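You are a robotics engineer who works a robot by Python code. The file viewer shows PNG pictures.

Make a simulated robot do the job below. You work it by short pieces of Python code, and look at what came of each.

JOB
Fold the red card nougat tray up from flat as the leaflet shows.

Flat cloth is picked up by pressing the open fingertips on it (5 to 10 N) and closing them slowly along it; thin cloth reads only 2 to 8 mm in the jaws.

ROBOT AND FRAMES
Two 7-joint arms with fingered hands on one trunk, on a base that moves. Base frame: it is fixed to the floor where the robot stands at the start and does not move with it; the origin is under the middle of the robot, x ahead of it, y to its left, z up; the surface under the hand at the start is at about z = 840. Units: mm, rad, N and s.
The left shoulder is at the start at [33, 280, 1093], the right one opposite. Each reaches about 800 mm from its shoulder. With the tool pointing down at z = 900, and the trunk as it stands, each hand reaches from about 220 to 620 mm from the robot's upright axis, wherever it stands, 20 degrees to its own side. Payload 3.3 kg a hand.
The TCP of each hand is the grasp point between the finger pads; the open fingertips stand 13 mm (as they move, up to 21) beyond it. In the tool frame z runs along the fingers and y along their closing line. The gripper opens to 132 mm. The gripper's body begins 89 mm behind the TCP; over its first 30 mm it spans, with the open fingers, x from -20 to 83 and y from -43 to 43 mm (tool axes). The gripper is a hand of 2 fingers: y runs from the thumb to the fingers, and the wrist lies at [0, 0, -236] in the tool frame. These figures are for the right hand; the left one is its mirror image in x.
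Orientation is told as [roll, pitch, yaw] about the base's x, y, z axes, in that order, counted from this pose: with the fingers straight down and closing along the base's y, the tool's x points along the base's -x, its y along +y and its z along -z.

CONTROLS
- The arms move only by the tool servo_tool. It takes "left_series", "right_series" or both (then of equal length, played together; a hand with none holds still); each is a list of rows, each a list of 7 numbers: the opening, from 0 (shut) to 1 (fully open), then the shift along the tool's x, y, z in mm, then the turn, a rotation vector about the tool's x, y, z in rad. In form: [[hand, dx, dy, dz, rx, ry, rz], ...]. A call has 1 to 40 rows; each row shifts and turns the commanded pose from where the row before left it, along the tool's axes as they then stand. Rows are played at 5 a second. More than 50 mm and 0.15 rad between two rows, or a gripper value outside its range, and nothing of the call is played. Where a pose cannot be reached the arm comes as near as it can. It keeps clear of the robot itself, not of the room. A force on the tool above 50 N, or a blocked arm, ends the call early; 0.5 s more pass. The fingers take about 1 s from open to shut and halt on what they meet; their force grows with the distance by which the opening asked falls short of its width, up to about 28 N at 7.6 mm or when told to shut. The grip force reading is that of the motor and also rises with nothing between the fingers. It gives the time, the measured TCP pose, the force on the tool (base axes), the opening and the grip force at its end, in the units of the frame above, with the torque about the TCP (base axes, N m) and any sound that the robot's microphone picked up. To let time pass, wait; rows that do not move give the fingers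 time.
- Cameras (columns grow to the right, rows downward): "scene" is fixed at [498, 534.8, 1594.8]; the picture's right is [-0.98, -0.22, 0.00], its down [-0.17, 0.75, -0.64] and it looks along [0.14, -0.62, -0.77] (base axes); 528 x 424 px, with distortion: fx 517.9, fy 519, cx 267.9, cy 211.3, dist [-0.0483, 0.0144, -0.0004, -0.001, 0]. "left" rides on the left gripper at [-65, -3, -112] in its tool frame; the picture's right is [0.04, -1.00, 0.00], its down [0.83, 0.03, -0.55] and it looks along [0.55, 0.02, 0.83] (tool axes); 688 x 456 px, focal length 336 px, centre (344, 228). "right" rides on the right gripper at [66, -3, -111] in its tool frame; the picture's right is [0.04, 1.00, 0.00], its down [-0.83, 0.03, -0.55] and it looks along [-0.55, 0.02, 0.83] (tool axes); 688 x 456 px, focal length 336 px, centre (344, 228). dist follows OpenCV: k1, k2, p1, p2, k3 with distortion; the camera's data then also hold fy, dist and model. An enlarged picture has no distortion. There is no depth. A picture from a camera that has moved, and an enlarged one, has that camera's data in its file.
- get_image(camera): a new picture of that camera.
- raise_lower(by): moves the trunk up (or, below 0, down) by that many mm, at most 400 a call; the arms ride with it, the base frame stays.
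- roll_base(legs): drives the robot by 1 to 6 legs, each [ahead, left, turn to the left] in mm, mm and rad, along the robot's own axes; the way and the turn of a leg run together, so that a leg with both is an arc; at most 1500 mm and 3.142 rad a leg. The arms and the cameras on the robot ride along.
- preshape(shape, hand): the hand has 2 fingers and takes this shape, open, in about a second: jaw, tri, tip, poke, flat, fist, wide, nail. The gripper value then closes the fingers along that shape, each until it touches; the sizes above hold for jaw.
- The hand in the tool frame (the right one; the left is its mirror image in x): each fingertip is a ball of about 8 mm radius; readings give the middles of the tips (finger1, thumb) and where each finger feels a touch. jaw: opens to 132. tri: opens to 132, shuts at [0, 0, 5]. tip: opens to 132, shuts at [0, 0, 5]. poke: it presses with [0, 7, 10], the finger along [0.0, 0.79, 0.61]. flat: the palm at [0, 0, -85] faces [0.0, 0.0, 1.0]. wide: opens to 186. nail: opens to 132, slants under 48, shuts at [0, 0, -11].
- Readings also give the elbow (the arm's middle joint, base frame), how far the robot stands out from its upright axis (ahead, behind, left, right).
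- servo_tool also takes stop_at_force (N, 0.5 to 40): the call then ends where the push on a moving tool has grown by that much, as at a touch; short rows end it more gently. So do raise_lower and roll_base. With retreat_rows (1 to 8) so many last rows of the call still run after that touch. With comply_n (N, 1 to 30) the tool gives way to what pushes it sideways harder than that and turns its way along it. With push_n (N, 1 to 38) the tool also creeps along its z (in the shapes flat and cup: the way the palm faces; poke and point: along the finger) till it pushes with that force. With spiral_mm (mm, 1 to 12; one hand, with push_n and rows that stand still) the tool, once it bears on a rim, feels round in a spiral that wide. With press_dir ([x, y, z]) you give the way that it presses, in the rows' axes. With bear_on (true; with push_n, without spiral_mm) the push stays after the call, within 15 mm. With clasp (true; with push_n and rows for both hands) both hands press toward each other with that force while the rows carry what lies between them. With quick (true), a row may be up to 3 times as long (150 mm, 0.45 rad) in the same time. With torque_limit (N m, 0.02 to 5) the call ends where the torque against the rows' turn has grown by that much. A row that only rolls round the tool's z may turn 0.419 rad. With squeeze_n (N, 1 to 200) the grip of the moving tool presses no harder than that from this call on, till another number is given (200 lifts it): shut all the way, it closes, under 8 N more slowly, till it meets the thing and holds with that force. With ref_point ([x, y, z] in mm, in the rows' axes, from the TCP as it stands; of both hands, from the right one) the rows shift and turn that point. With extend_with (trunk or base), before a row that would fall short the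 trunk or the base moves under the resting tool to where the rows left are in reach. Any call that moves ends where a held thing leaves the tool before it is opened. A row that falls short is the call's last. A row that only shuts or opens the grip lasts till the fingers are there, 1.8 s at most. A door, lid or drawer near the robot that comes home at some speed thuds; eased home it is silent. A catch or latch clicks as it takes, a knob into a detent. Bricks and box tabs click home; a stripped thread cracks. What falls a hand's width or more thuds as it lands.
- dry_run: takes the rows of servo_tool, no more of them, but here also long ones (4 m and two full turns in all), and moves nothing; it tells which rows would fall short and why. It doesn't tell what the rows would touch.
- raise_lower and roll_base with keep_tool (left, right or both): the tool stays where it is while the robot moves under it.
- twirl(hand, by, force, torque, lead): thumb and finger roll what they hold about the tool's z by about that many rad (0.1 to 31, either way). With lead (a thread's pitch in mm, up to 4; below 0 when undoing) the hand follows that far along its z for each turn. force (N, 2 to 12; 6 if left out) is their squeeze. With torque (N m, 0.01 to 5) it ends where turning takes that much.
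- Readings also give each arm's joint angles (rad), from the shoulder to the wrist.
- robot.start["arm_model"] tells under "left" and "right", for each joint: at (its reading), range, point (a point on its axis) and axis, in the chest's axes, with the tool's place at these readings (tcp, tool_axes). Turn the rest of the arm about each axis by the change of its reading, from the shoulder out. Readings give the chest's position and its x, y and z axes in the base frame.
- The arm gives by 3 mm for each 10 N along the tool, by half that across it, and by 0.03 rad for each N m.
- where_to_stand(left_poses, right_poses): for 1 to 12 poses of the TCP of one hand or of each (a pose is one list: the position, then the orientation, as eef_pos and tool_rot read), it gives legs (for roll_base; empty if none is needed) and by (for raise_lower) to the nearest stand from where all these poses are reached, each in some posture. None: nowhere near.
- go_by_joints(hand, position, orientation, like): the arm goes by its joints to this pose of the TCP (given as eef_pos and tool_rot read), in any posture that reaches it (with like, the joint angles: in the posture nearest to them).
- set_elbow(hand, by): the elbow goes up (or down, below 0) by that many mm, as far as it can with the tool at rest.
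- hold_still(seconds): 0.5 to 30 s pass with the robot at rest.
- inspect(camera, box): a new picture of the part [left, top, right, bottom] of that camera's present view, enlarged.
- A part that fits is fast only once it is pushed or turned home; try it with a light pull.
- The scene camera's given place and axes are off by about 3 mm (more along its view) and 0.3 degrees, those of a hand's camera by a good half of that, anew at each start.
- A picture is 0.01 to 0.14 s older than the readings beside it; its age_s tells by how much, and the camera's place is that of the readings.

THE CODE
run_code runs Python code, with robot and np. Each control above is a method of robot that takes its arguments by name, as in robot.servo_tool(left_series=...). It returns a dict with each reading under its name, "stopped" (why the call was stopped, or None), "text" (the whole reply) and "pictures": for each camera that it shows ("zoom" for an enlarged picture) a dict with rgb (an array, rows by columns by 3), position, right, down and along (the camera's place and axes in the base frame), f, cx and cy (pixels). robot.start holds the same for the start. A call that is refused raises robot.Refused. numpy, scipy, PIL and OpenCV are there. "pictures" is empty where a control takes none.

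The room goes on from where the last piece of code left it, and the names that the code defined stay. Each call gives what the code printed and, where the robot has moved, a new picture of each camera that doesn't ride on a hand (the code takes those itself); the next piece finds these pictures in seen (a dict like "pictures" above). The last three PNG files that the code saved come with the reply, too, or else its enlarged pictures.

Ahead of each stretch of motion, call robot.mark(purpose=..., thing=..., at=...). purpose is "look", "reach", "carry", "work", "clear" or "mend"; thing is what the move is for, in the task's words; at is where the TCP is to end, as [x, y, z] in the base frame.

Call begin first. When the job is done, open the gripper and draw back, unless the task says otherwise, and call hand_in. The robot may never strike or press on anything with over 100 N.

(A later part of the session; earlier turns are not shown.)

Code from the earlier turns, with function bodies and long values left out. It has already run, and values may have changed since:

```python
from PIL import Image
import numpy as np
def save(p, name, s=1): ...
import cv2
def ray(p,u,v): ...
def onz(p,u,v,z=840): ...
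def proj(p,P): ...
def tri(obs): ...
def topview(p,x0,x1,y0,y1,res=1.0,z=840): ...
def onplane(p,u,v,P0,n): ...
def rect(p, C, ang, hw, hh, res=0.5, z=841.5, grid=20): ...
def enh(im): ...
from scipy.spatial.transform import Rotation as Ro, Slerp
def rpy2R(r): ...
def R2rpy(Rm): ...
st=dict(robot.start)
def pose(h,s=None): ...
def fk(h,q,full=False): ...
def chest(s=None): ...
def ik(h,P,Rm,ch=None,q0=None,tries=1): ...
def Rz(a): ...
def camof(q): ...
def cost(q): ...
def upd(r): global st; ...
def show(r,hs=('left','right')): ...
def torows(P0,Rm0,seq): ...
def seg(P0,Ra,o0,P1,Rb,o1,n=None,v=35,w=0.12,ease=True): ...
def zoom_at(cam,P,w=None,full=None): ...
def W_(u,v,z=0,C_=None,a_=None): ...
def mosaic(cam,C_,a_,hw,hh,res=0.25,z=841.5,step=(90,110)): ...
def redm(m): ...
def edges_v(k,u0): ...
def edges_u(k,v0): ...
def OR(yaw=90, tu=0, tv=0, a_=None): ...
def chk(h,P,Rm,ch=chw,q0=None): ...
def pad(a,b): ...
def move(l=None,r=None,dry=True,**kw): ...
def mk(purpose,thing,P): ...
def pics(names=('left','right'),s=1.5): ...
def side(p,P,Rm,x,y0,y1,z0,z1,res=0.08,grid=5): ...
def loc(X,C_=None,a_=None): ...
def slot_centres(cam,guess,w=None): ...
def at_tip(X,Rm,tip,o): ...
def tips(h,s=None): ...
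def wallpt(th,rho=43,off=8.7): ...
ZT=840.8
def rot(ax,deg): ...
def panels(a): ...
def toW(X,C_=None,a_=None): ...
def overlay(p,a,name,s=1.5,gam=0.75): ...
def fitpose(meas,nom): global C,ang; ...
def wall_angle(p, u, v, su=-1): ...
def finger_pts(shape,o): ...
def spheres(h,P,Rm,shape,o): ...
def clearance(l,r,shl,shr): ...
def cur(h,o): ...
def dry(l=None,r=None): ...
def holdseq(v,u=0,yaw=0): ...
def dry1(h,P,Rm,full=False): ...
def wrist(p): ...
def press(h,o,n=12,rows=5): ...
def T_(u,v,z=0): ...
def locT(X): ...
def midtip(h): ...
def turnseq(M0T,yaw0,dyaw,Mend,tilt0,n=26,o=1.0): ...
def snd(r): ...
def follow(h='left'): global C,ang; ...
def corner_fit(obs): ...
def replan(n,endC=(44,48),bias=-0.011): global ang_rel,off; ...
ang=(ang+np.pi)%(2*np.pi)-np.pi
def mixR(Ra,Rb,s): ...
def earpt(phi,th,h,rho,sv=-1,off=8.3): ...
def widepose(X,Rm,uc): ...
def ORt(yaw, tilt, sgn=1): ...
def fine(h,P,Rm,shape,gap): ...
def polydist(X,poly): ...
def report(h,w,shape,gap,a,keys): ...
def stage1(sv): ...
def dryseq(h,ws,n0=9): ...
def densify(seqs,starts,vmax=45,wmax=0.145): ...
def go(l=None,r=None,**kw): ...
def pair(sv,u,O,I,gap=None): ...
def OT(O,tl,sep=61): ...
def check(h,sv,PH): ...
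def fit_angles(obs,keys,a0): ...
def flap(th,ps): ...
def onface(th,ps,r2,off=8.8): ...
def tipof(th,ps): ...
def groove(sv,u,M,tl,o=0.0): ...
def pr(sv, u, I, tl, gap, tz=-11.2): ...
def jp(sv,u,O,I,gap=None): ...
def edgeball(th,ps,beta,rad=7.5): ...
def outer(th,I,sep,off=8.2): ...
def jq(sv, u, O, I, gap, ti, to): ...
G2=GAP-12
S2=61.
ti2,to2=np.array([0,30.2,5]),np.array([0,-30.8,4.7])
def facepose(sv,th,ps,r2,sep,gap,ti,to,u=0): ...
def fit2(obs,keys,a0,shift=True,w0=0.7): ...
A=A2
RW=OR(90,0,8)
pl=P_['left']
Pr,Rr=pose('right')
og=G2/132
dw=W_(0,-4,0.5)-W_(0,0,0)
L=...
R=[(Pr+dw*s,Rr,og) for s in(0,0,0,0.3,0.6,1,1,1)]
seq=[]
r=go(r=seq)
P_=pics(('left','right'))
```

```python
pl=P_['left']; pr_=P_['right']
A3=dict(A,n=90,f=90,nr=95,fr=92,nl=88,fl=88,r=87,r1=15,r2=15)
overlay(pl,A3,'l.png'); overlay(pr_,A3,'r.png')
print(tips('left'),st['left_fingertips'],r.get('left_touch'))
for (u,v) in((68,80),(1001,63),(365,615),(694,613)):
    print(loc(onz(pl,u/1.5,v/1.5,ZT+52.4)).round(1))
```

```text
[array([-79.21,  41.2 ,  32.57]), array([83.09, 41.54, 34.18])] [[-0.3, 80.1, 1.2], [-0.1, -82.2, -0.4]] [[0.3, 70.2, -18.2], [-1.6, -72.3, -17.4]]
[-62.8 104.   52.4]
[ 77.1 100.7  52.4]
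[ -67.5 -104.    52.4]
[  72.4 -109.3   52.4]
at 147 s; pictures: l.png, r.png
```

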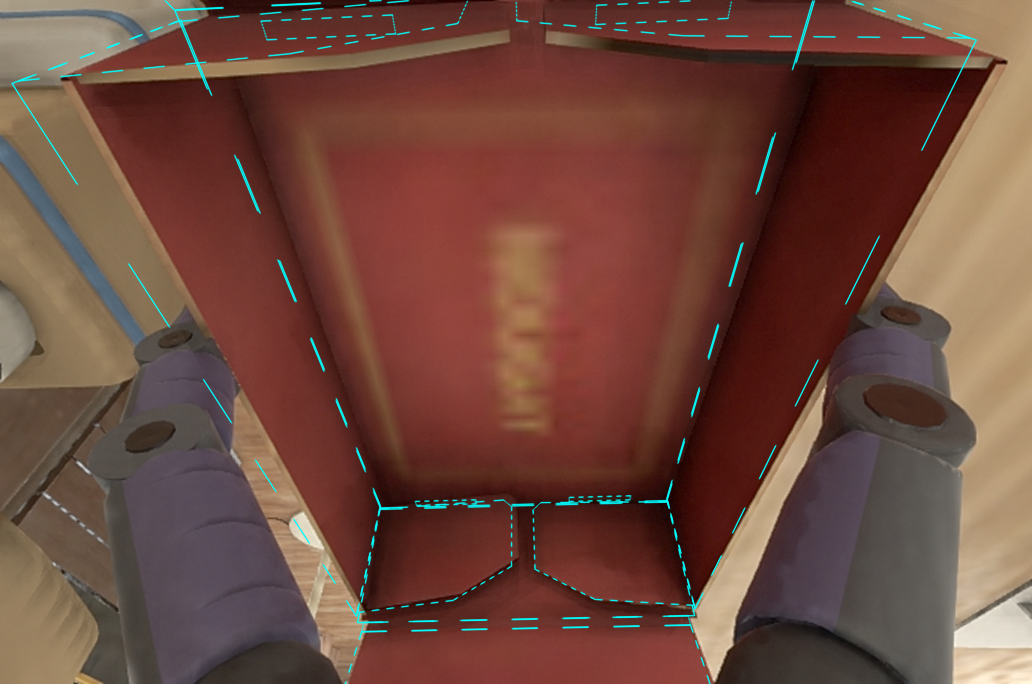

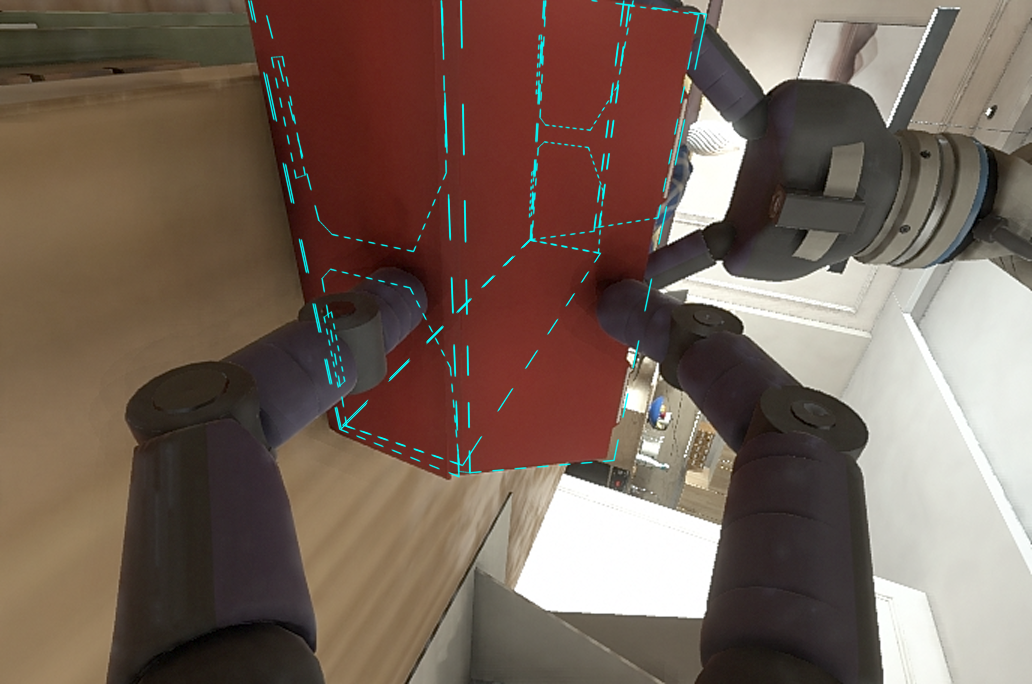

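```python
m=[loc(onz(pl,u/1.5,v/1.5,ZT+52.4)) for (u,v) in((68,80),(1001,63),(365,615),(694,613))]
fitpose(m,[(-70,104),(70,104),(-70,-104),(70,-104)])
A3=dict(A3,n=91.6,f=91.6)
A3=fit2([(pr_,447,477,'r',2),(pr_,609,458,'r2',2),(pr_,699,10,'r2',3),(pr_,329,425,'r',1)],['r','r*'],A3)
overlay(pl,A3,'l.png'); overlay(pr_,A3,'r.png'); print(tips('right'),tips('left'))
```

```text
shift [ 4.81 -2.16] turn -1.4421493260681353 res [-0.22  0.43 -0.3   0.63  0.28  0.38  0.24 -1.44]
{'r': 86.8, 'r*': 30.4} shift [-3.6  1.8 -1.9] [ 3. -1. -2.  2. -2. -2.  2.  3. -2.  1. -1.]
[array([ -2.17, -94.32,  99.05]), array([  -2.46, -116.61,   43.56])] [array([-85.08,  41.24,  32.57]), array([77.16, 45.66, 34.18])]
at 147 s; pictures: l.png, r.png
```

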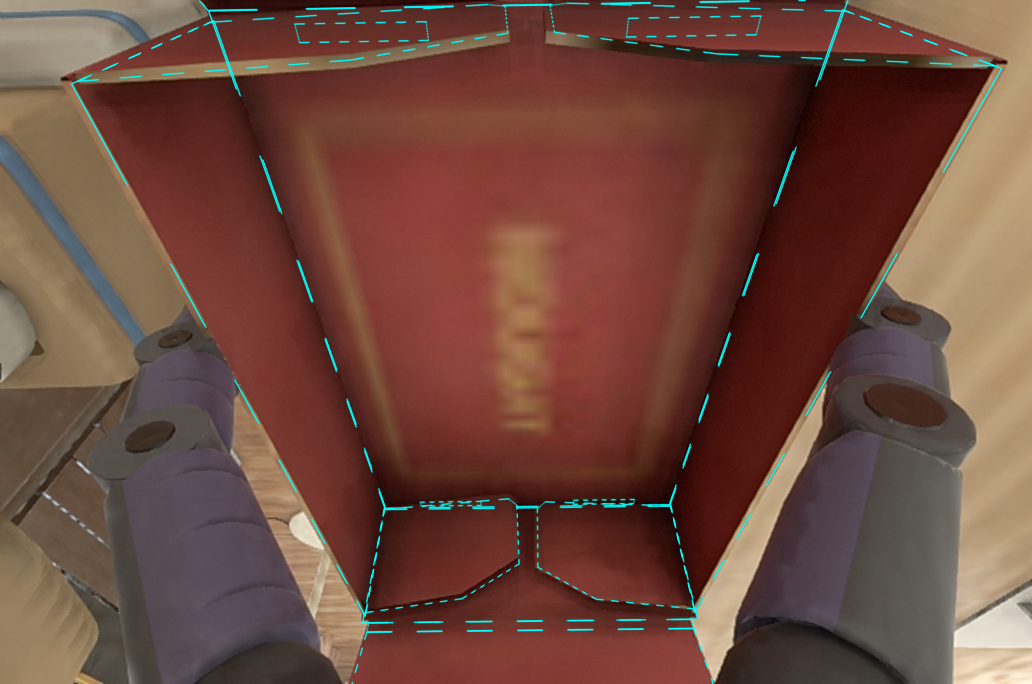

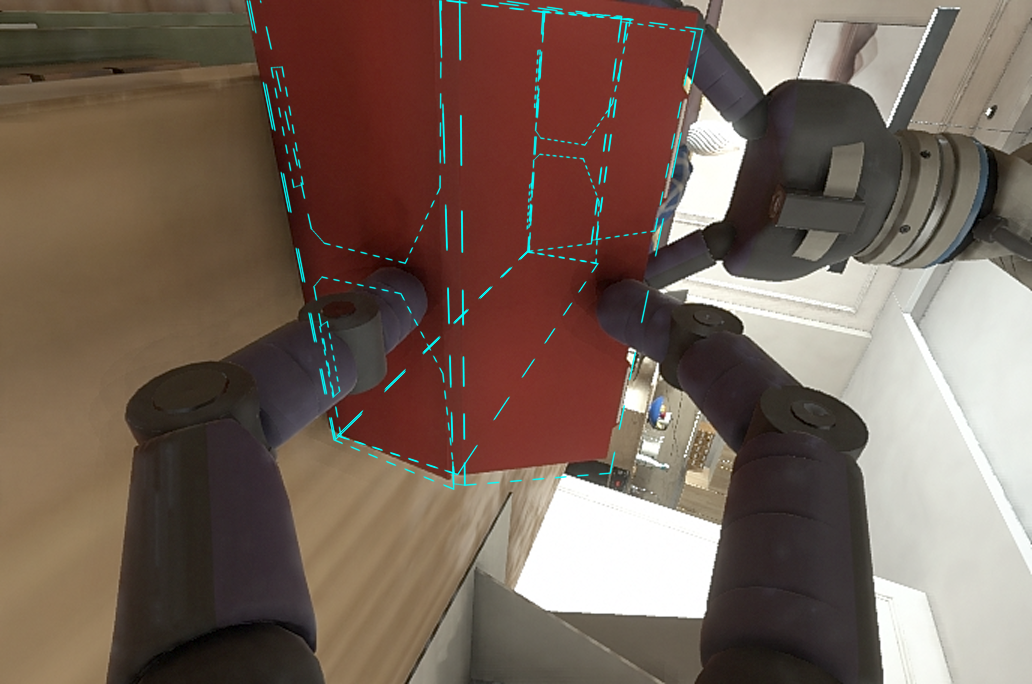

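```python
C=W_(-3.8,0.8,0)[:2]; A=A3
seq=[]
for th,ps,r2 in ((89,38,44),(90,47,44),(90,56,43),(90,65,42),(90,74,41),(90,82,40)):
    I=onface(th,ps,r2,8.2); O=outer(88,I,S2)
    w=jq(-1,0,O,I,G2,ti2,to2)
    seq.append(w); print(ps,I.round(1),O.round(1),loc(w[0]).round(1))
print(clearance(cur('left',1.0),seq,'jaw','jaw'))
mk('work','right inner wall of the tray',seq[-1][0])
r=go(r=seq)
print(tips('right'),r.get('right_touch'))
P_=pics(('left','right'))
```

```text
38 [85.8 97.3] [115.7  44.2] [   0.  -104.8   73.4]
47 [77.8 93.1] [115.8  45.4] [   0.  -100.4   72.5]
56 [73.1 87.8] [115.7  44.2] [ -0.  -97.7  69.6]
65 [69.3 82. ] [115.7  42.4] [  0.  -95.4  66.1]
74 [66.4 75.8] [115.6  39.7] [ -0.  -93.7  61.8]
82 [64.9 70.2] [115.4  36. ] [  0.  -92.7  57.2]
[97. 91. 87. 82. 76. 74.]
t 149.8 stopped: None
left [546.8 153.2 874.9] [-0.    0.14  1.3 ] F [-0.9 -0.4  7.2] open 146.8 g 0.8
right [508.   22.8 896.9] [ 0.61  0.   -0.29] F [ 0.3 -0.6  0.7] open 44.9 g 0.1
[array([ -0.02, -63.9 ,  68.65]), array([  -0.44, -114.32,   34.83])] [[-1.2, 30.6, 14.4], None]
at 150 s; pictures: scene, l.png, r.png
```

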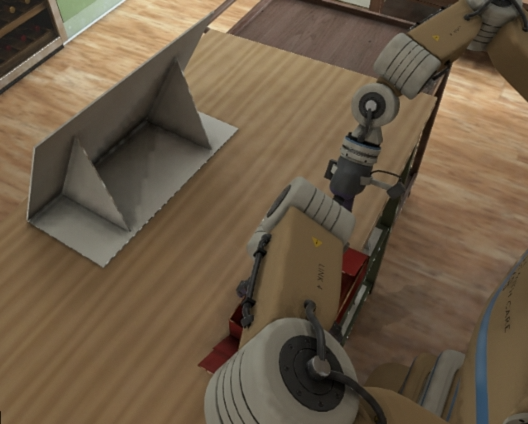

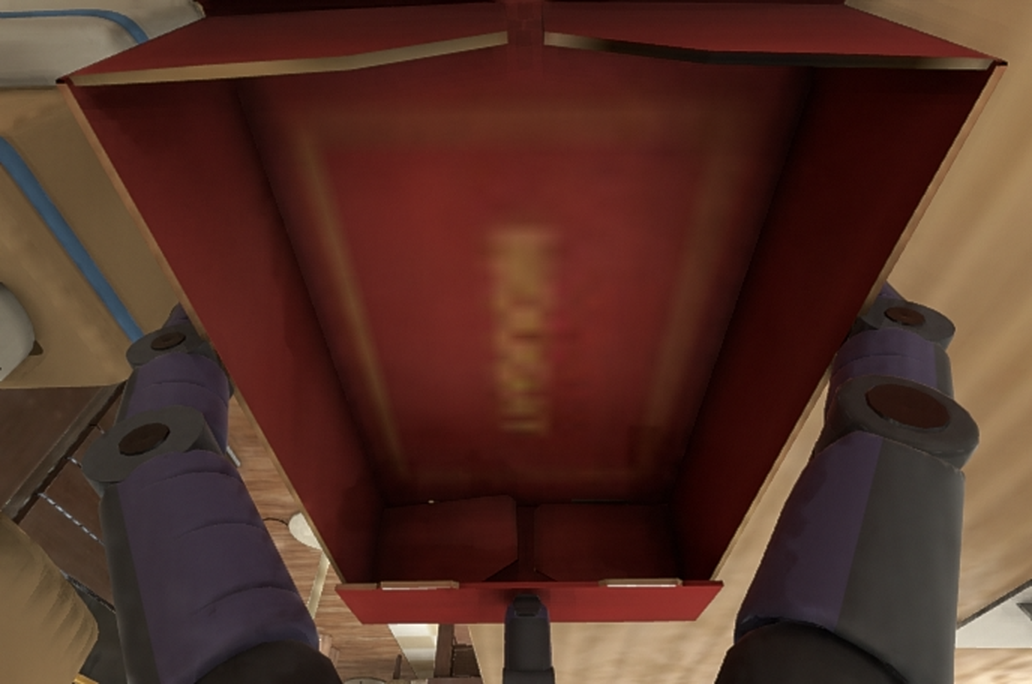

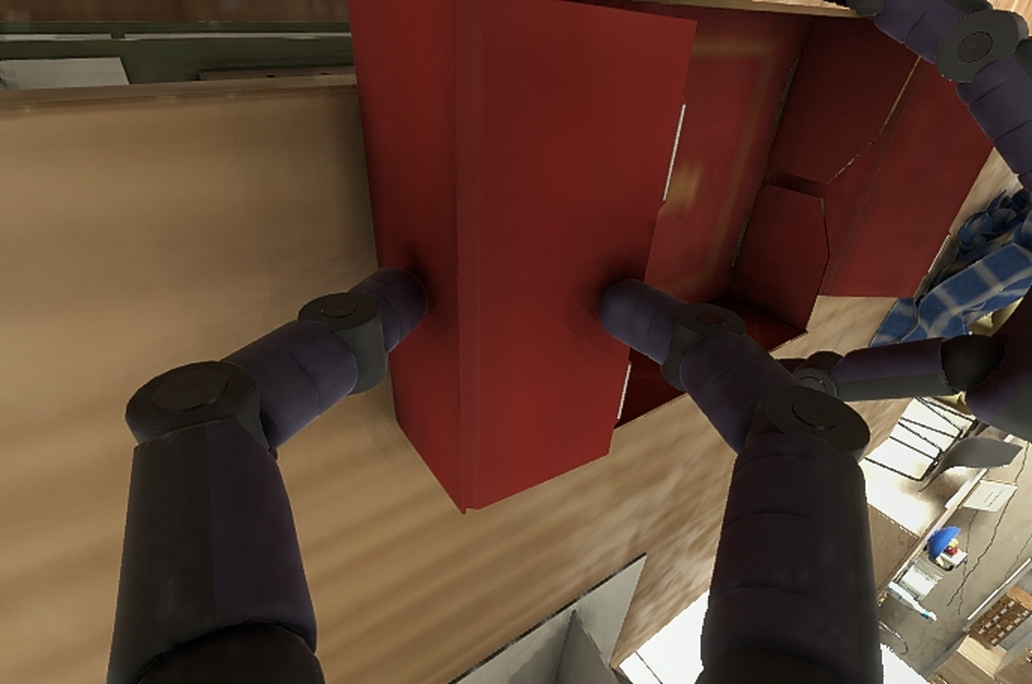

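```python
def rollpose(sv,ps,r2,tilt,wO=114.8,u=0,th=90):
    I=onface(th,ps,r2,8.2); sep=(wO-I[0])/np.cos(np.radians(tilt)); O=np.array([wO,I[1]-sep*np.sin(np.radians(tilt))])
    return jp(sv,u,O,I),I,O,sep
seq=[]
for ps,r2,tl in ((94,39,27.5),(106,37.5,20),(120,36,12),(135,35.5,4.5),(149,35,0),(161,35,0)):
    w,I,O,sep=rollpose(-1,ps,r2,tl); seq.append(w)
    print(ps,I.round(1),O.round(1),round(sep,1),report('right',w,'jaw',w[2]*132,dict(A,r=90,r1=ps/2,r2=ps/2),['r','r1','r2','base']))
print(clearance(cur('left',1.0),seq,'jaw','jaw'))
mk('work','right inner wall of the tray',seq[-1][0])
r=go(r=seq,stop_at_force=8,squeeze_n=12)
print(tips('right'),r.get('right_touch'))
P_=pics(('left','right'))
```

```text
94 [63.6 61.6] [114.8  35. ] 57.7 r 0-d | r1 11-d | r2 -0+d | base 26-d | table 27-d
106 [64.5 53.4] [114.8  35.1] 53.5 r 0-d | r1 10-d | r2 -0+d | base 26-d | table 28-d
120 [67.3 44.6] [114.8  34.4] 48.6 r 1-d | r1 9-d | r2 -0+d | base 26-d | table 27-d
135 [71.4 35.7] [114.8  32.3] 43.5 r 0-d | r1 9-d | r2 -0+d | base 24-d | table 25-d
149 [77.1 28.7] [114.8  28.7] 37.7 r 1-d | r1 9-J2 | r2 -0+d | base 19+d | table 21+d
161 [82.9 23.7] [114.8  23.7] 31.9 r 1-d | r1 11-J2 | r2 -0+d | base 14+d | table 16+d
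[69. 65. 64. 60. 54. 57.]
t 151.6 stopped: None
left [547.  153.7 874.8] [-0.    0.14  1.3 ] F [-1.1 -1.8  6.3] open 146.8 g 0.2
right [506.1  18.1 871.8] [-0.01 -0.01 -0.29] F [0.1 0.3 5.8] open 20.9 g 11.5
[array([ -1.23, -83.88,  28.2 ]), array([  -0.25, -110.48,   28.19])] [[-0.2, 7.3, 4.2], [0.3, -7.8, 3.1]]
at 152 s; pictures: scene, l.png, r.png
```

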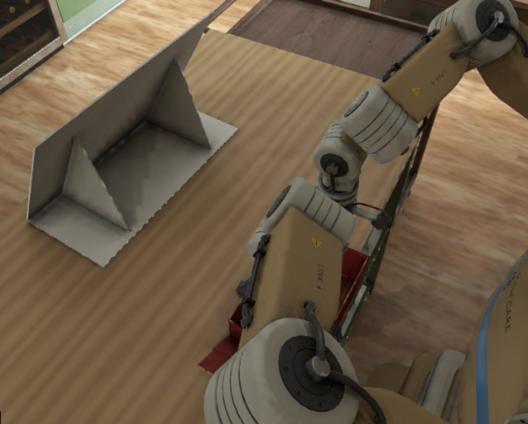

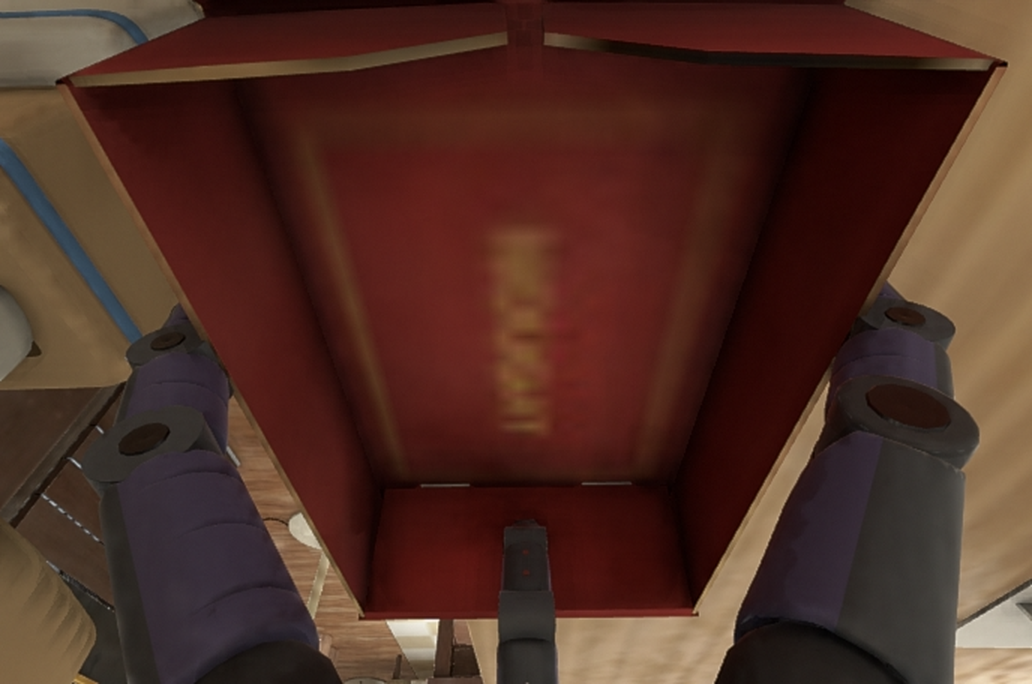

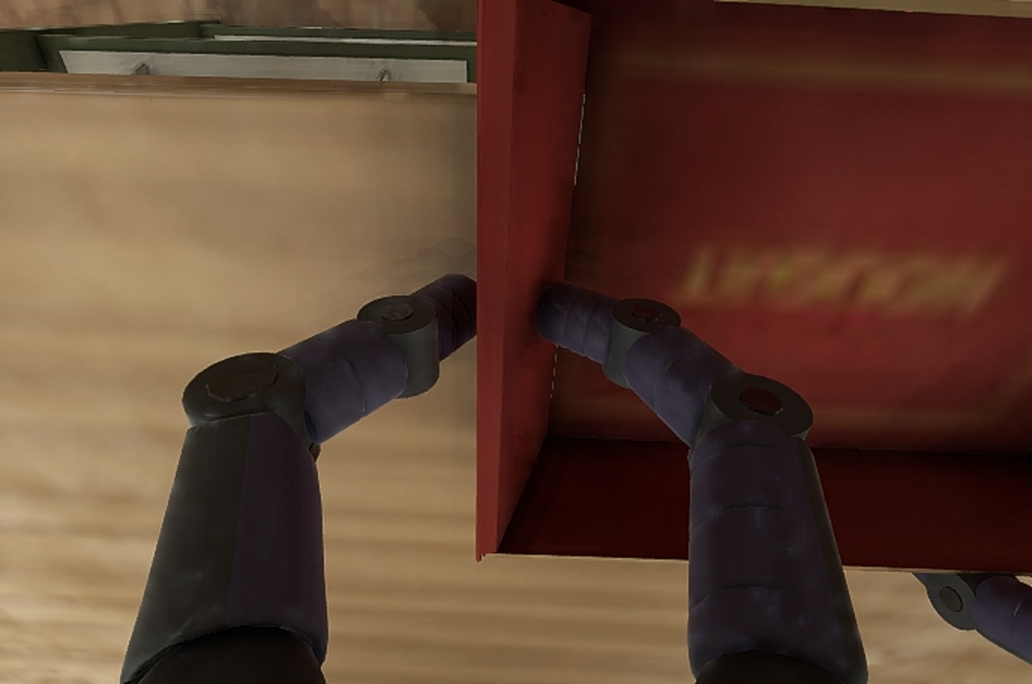

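```python
print(r['text'])
pl=P_['left']; pr_=P_['right']
A4=fit2([(pr_,479,559,'r',2),(pr_,547,437,'r2',2),(pr_,591,14,'r2',3)],['r','r*'],dict(A,r=90,r1=80,r2=80))
overlay(pr_,A4,'r.png')
z=zoom_at('left',W_(0,-95,20),w=260); save(z,'z.png',1.5)
z2=zoom_at('right',W_(-35,-90,5),w=200); save(z2,'z2.png',1.5)
```

```text
clock: 151.6
left_eef_pos: [547.0, 153.7, 874.8]
left_tool_rot: [-0.003, 0.143, 1.301]
left_contact_force: [-1.1, -1.8, 6.3]
left_ft_torque: [0.03, -0.02, -0.03]
left_opening: 146.8
left_grip_force: 0.2
left_shape: wide
left_fingertips: [[0.1, 81.8, 1.0], [-0.1, -82.2, -0.4]]
left_touch: [[0.1, 69.5, -19.0], [-0.8, -71.6, -18.6]]
left_joint angles: [2.19, 0.253, -1.897, 1.777, -1.127, 0.475, 0.016]
left_elbow: [510.8, 401.1, 1208.7]
right_eef_pos: [506.1, 18.1, 871.8]
right_tool_rot: [-0.007, -0.005, -0.294]
right_contact_force: [0.1, 0.3, 5.8]
right_ft_torque: [0.05, -0.02, 0.0]
right_opening: 20.9
right_grip_force: 11.5
right_shape: jaw
right_fingertips: [[0.6, 13.4, 2.7], [-0.3, -13.2, 2.9]]
right_touch: [[-0.2, 7.3, 4.2], [0.3, -7.8, 3.1]]
right_joint angles: [2.215, -0.087, -1.93, 1.51, -1.199, 0.581, 1.618]
right_elbow: [359.2, -131.0, 1214.6]
right joints allow a turn about the tool's z of: [1.396, -3.665]
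trunk travel left (down, up): [-350.0, 411.0]
robot x, y, heading: [146.7, 163.4, -0.273]
stands out: [480.0, 293.0, 387.0, 336.0]
chest position: [167.3, 158.9, 1068.2]
chest axes: [[0.9586, -0.2735, -0.0799], [0.2744, 0.9616, -0.0003], [0.0769, -0.0216, 0.9968]]
{'r': 90.4, 'r*': 159.0} shift [ 0.3 -0.  -0.7] [ 0.  0. -1. -0.  1. -0.  0. -0. -0.]
at 152 s; pictures: r.png, z.png, z2.png
```

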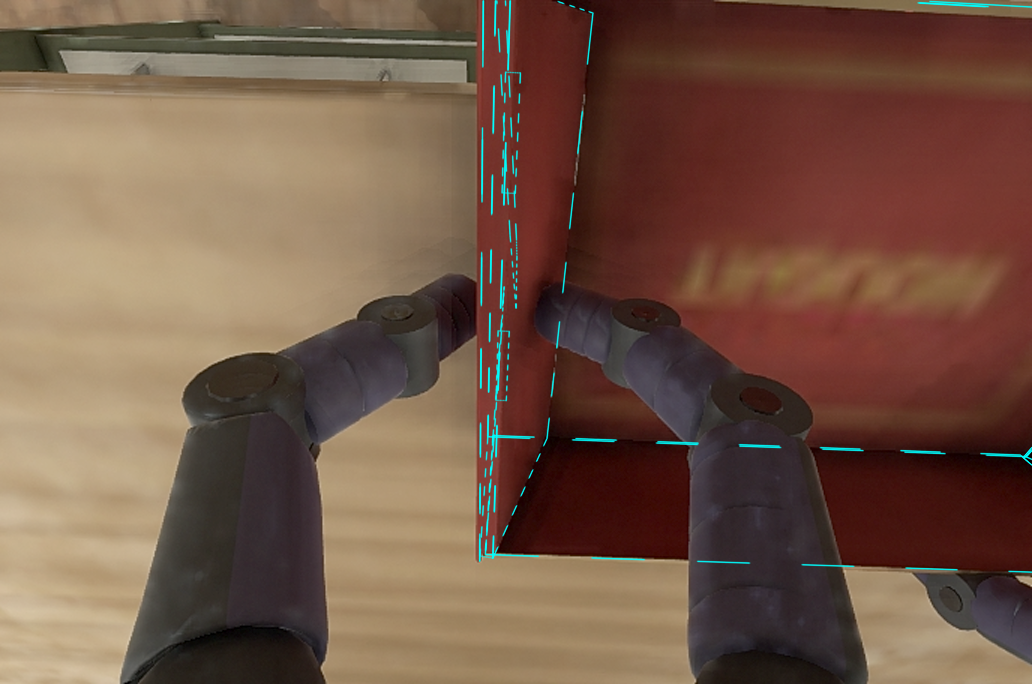

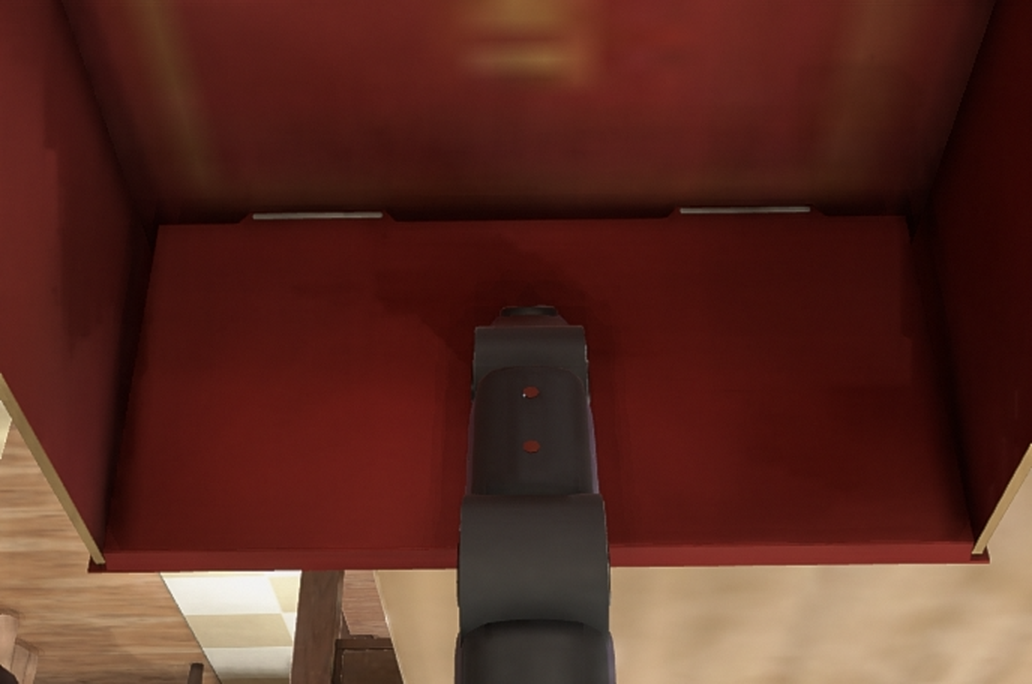

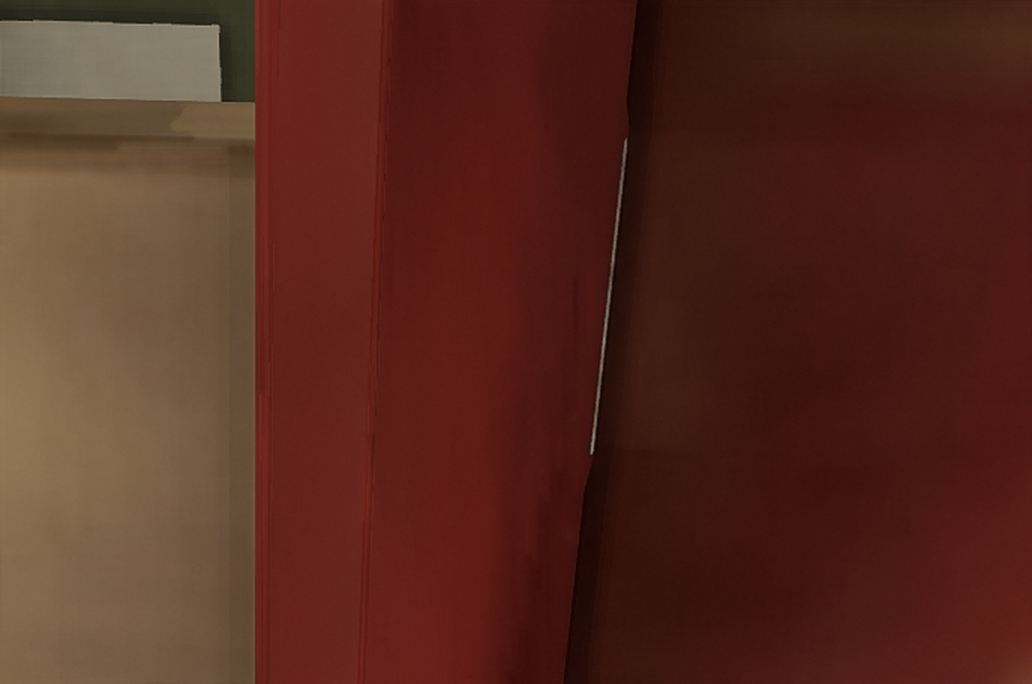

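```python
Pr,Rr=pose('right')
for t in st['right_fingertips']: print(proj(pr_,Pr+Rr@np.array(t))*1.5)
def ray(p,u,v):
    d=np.array(p['along'])+np.array(p['right'])*(u-p['cx'])/p['f']+np.array(p['down'])*(v-p['cy'])/p['f']; return np.array(p['position'],float),d/np.linalg.norm(d)
def tri(obs):
    M=np.zeros((3,3));b=np.zeros(3); rs=[ray(p,u/1.5,v/1.5) for p,u,v in obs]
    for o,d in rs: Q=np.eye(3)-np.outer(d,d); M+=Q; b+=Q@o
    X=np.linalg.solve(M,b); return loc(X).round(1),[round(float(np.linalg.norm(np.cross(X-o,d))),1) for o,d in rs]
print(tri([(z,253,217),(z2,626,140)]),tri([(z,382,215),(z2,592,455)]))
print(tri([(z,906,216),(pr_,547,437)]),tri([(z,159,226),(pr_,591,14)]))
print(tri([(z,971,541),(pr_,497,552)]),tri([(z,988,560),(pr_,479,559)]))
z3=zoom_at('right',Pr,w=150); 
for t in st['right_fingertips']: print(proj(z3,Pr+Rr@np.array(t))*1.5, 8*1.5*z3['f']/np.linalg.norm(Pr+Rr@np.array(t)-z3['position']))
im=(255*(np.asarray(z3['rgb'])/255.)**0.6).astype(np.uint8); Image.fromarray(cv2.resize(im,None,fx=1.5,fy=1.5)).save('z3.png')
```

```text
[[569.67 309.87]]
[[467.93 308.83]]
(array([-47.7, -83.2,   1.8]), [1.2, 1.2]) (array([-24.6, -83.1,   1.6]), [1.1, 1.1])
(array([ 69.1, -83.2,   3.5]), [0.1, 0.1]) (array([-64.6, -84. ,   3. ]), [1.3, 1.3])
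(array([  71.6, -100.4,   51.1]), [0.3, 0.3]) (array([  75.1, -105.8,   51.7]), [0.6, 0.6])
[[751.25 317.02]] 139.23066671885925
[[284.56 312.25]] 139.34005948556538
at 152 s; pictures: z3.png
```

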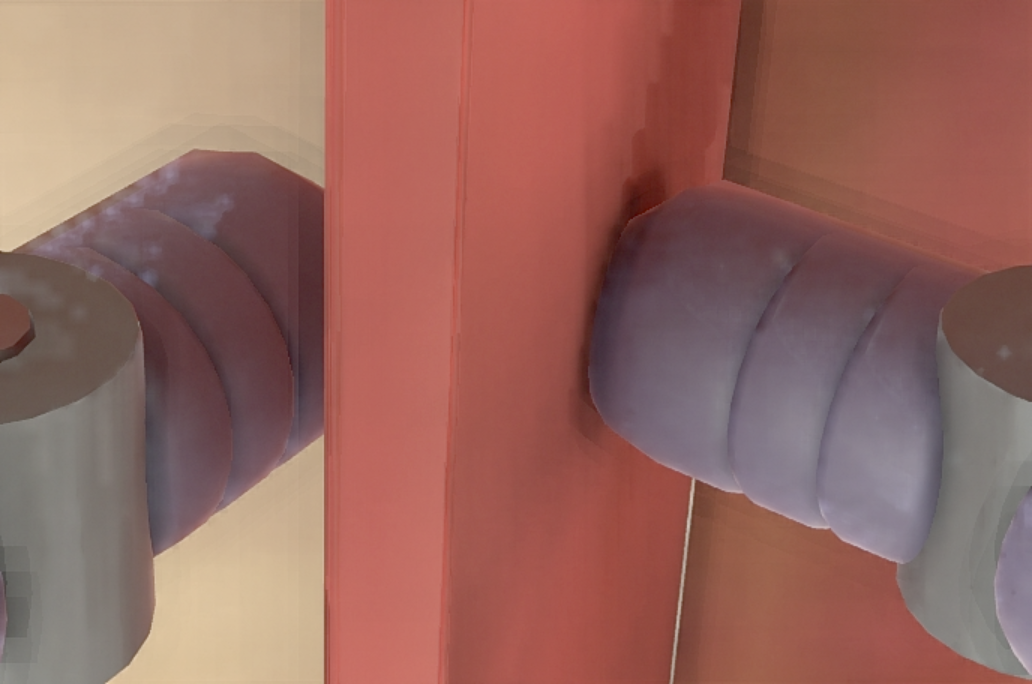

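```python
Pr,Rr=pose('right'); print(loc(Pr))
dv=W_(0,-1,0)-W_(0,0,0)
seq=[(Pr+dv*2.5,Rr,10/132),(Pr+dv*5,Rr,4/132),(Pr+dv*6.5,Rr,0),(Pr+dv*6.5,Rr,0),(Pr+dv*6.5,Rr,0)]
mk('work','right inner wall of the tray',seq[-1][0])
r=go(r=seq,squeeze_n=15)
print(tips('right'),r.get('right_touch'),r.get('right_mean force'),r.get('left_mean force'))
P_=pics(('left','right'))
```

```text
[ -0.61 -97.26  31.  ]
t 152.7 stopped: None
left [546.9 153.4 874.8] [-0.    0.14  1.3 ] F [-0.9 -3.5  6.2] open 146.7 g 0.6
right [505.   13.2 871.9] [-0.   -0.01 -0.29] F [1.9 6.4 3.9] open 17.2 g 15.4
[array([  0.01, -88.27,  28.09]), array([   0.56, -114.56,   28.02])] [[0.3, 9.1, 5.4], [0.3, -5.7, 2.5]] [2.34, 6.16, 4.34] [-0.98, -3.24, 6.93]
at 153 s; pictures: scene, l.png, r.png
```

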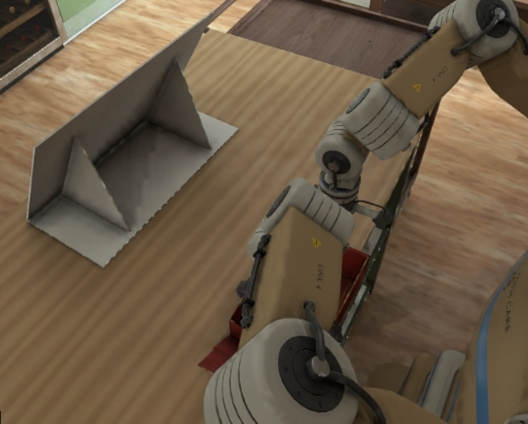

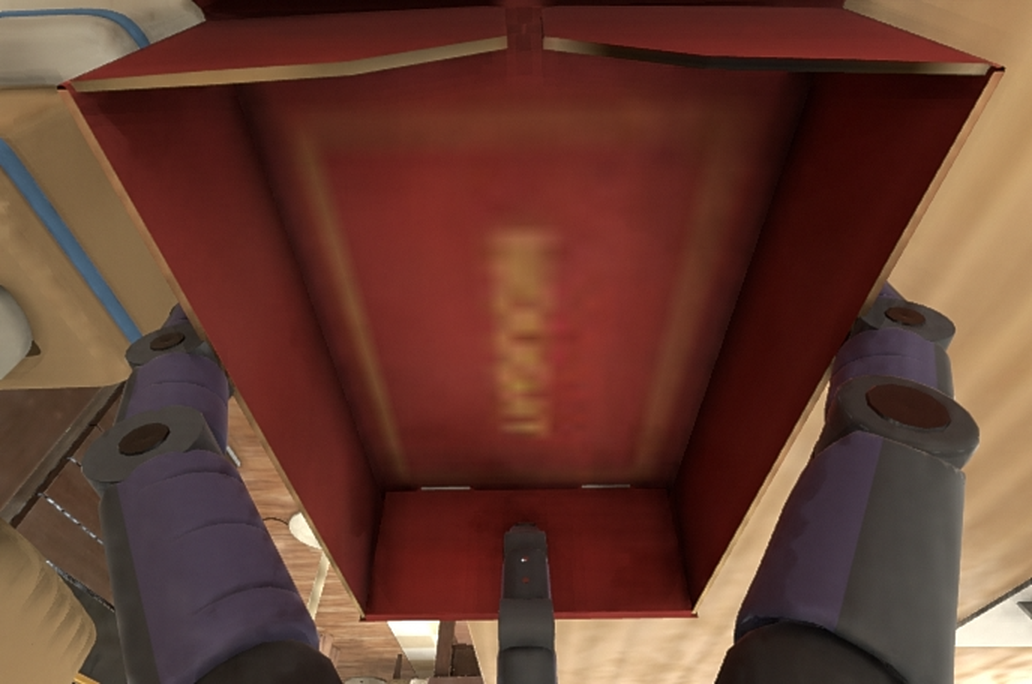

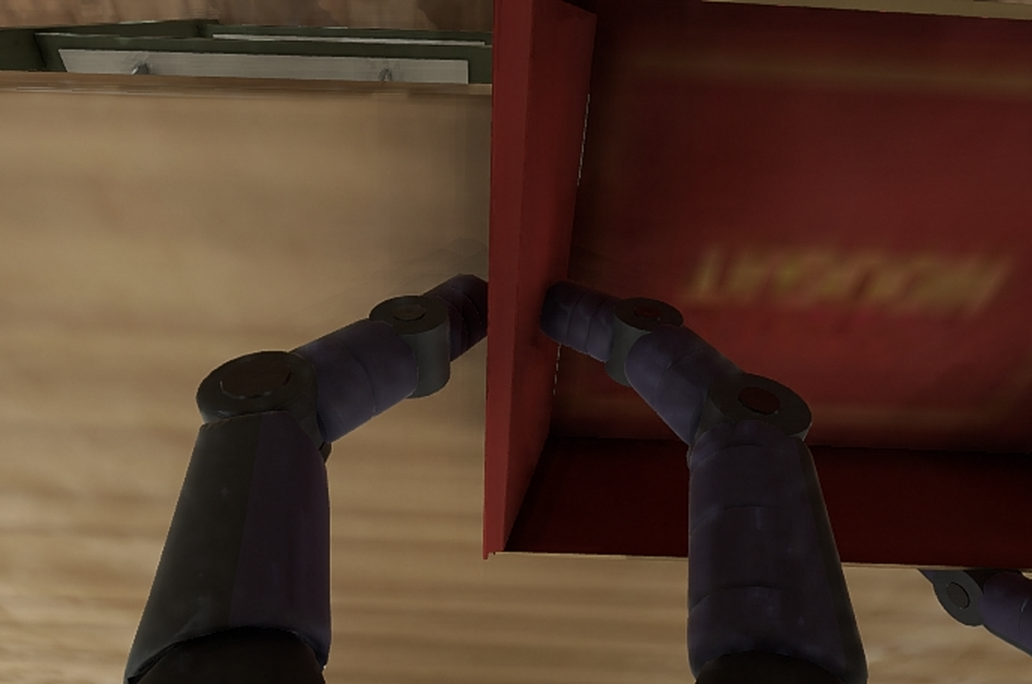

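```python
def gz(cam,P,w,name,g=0.55):
    z=zoom_at(cam,P,w=w); im=(255*(np.asarray(z['rgb'])/255.)**g).astype(np.uint8)
    Image.fromarray(cv2.resize(im,None,fx=1.5,fy=1.5,interpolation=cv2.INTER_CUBIC)).save(name); return z
za=gz('left',W_(-45,-90,15),115,'a.png'); zb=gz('left',W_(45,-90,15),115,'b.png'); zc=gz('right',W_(62,-92,22),160,'c.png')
```

```text
at 153 s; pictures: a.png, b.png, c.png
```

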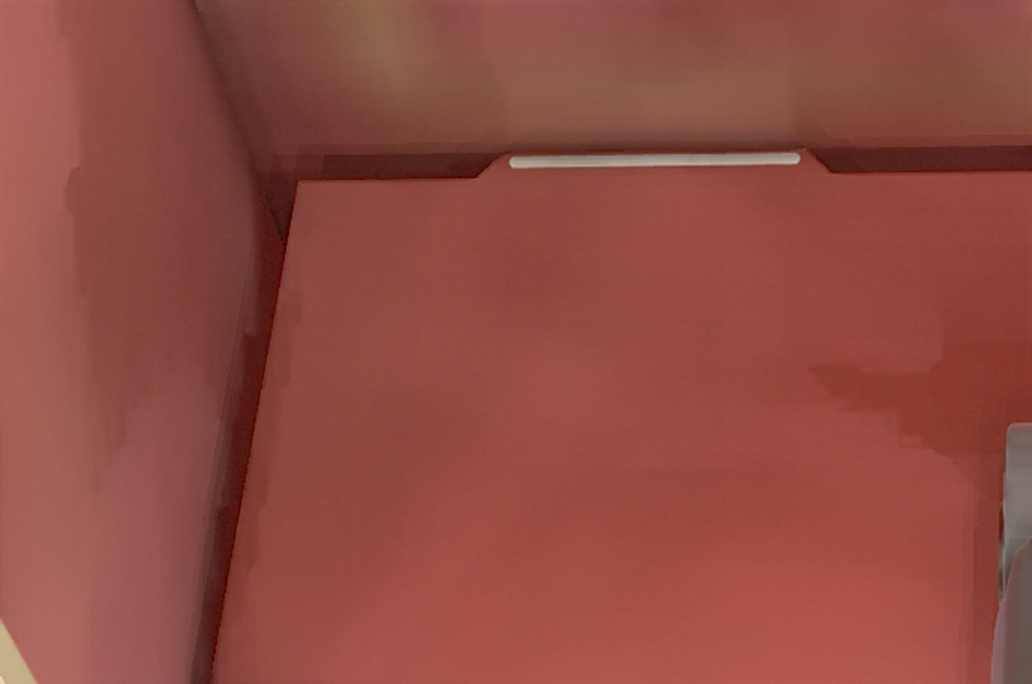

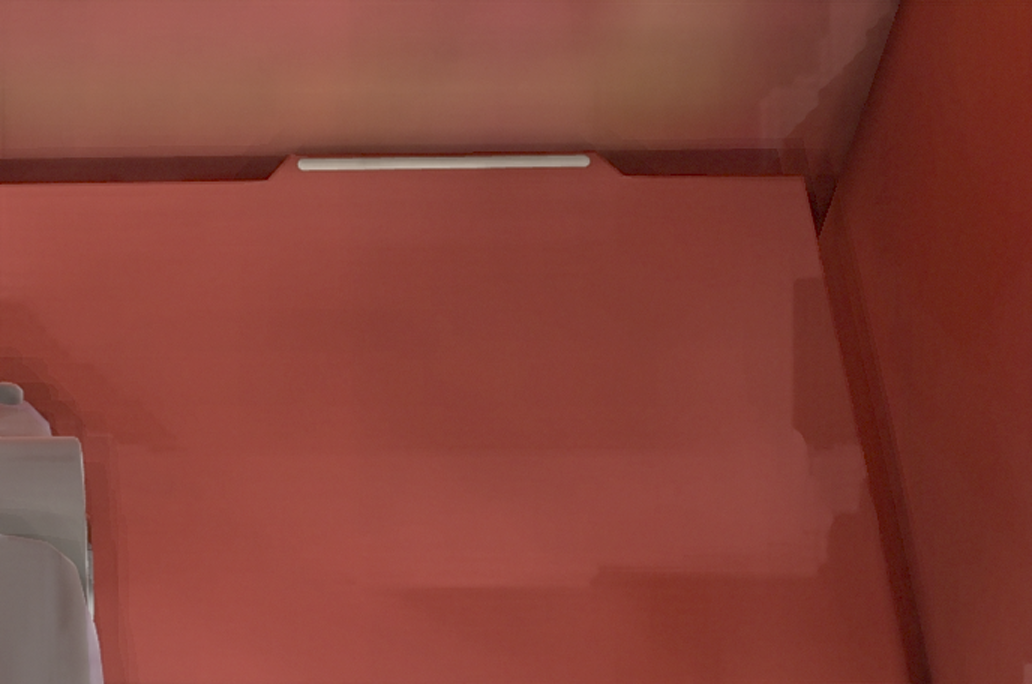

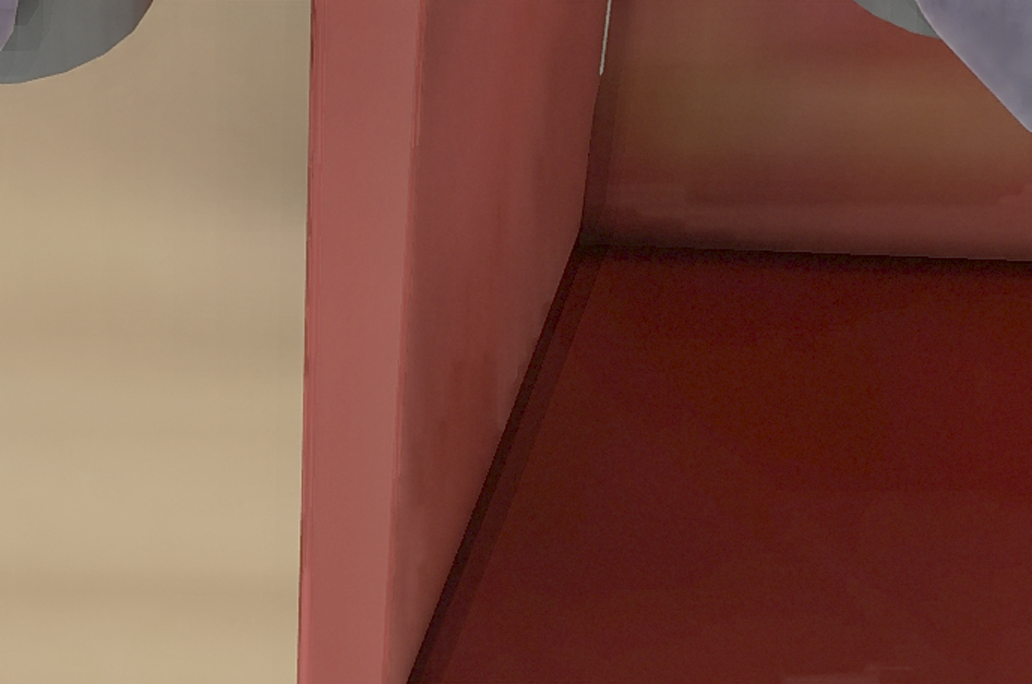

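```python
Pr,Rr=pose('right'); piv=W_(0,-107,28)
seq=[]
for d,up in((4,0.4),(8,0.8),(12,1),(12,1),(12,1)):
    Q=Ro.from_rotvec(np.radians(d)*(W_(1,0,0)-W_(0,0,0))).as_matrix()
    seq.append((piv+Q@(Pr-piv)+[0,0,up],Q@Rr,0))
print([loc(w[0]).round(1) for w in seq], (Rz(ang).T@seq[-1][1])[:,2])
mk('work','right inner wall of the tray',seq[-1][0])
r=go(r=seq,squeeze_n=15)
print(tips('right'),r.get('right_touch'),r.get('right_mean force'),r.get('left_mean force'))
P_=pics(('left','right'))
```

```text
[array([  -0.2, -102.5,   31.8]), array([  -0.2, -102.7,   32.5]), array([  -0.2, -103. ,   33. ]), array([  -0.2, -103. ,   33. ]), array([  -0.2, -103. ,   33. ])] [ 0.01  0.21 -0.98]
t 153.8 stopped: None
left [546.8 153.  874.7] [-0.    0.14  1.3 ] F [-0.3 -3.3  7. ] open 146.7 g 0.4
right [504.5  10.4 872.1] [ 0.2  -0.01 -0.29] F [0.9 2.9 2.6] open 16.3 g 15.5
[array([  0.18, -89.14,  30.69]), array([   0.18, -114.66,   26.69])] [[0.1, 9.1, 4.9], [-0.8, -3.8, 3.4]] [0.65, 4.36, 1.51] [-0.77, -2.46, 7.1]
at 154 s; pictures: scene, l.png, r.png
```

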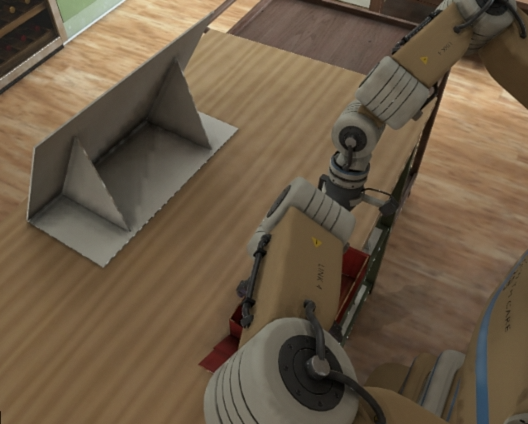

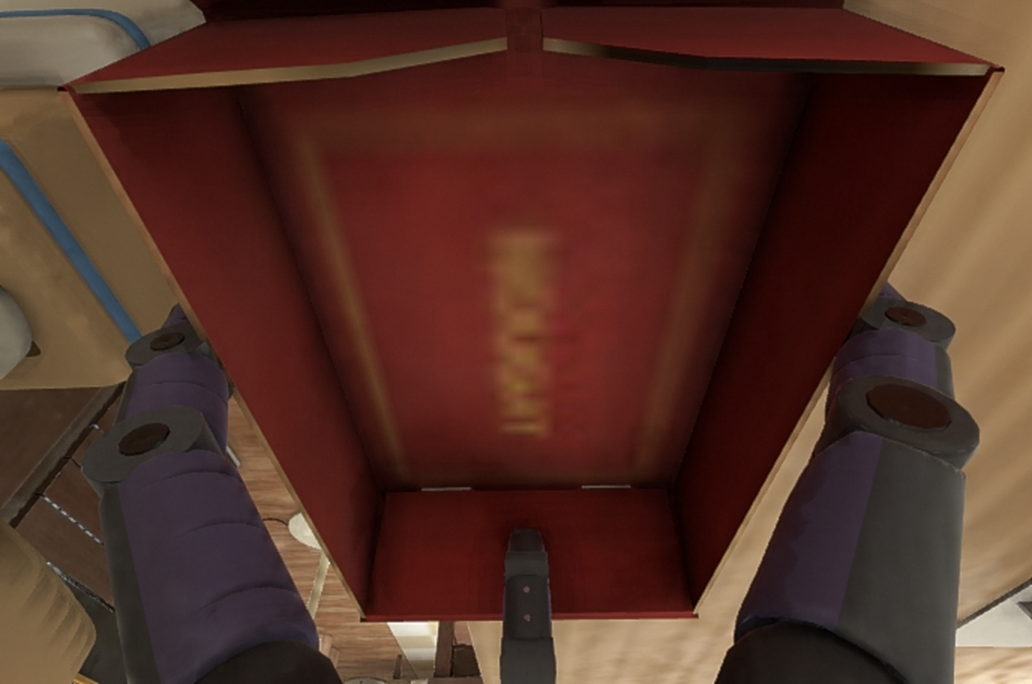

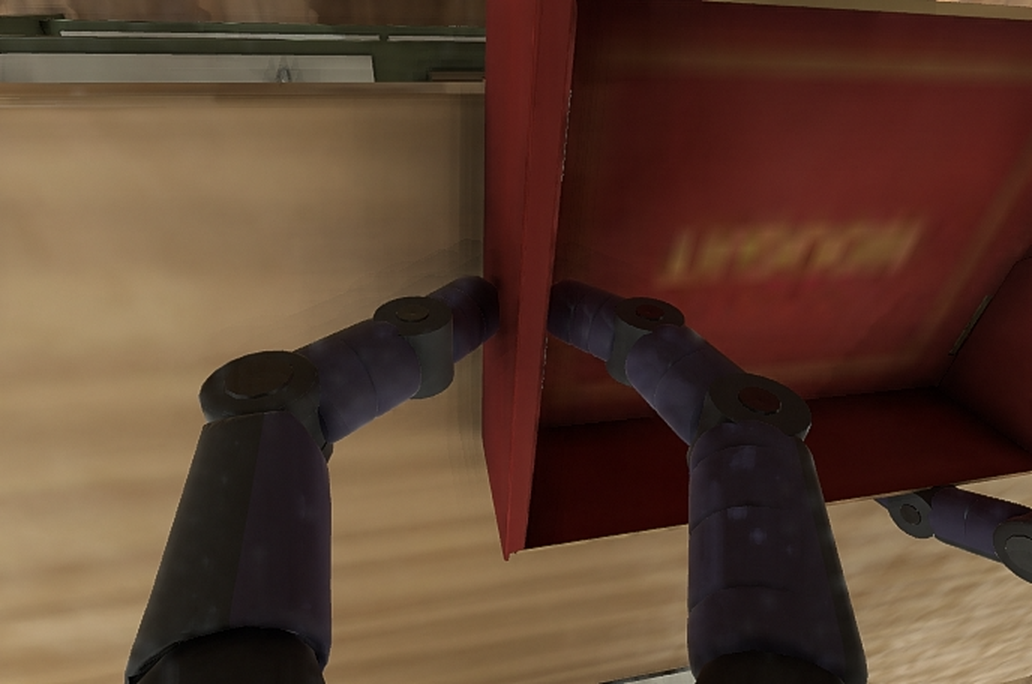

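```python
za2=gz('left',W_(-45,-90,15),115,'a.png'); zb2=gz('left',W_(45,-100,45),115,'b.png')
sc=robot.get_image(camera='scene')['pictures']['scene']
zs=gz('scene',W_(-45,-95,25),88,'c.png',0.7)
```

```text
at 154 s; pictures: a.png, b.png, c.png
```

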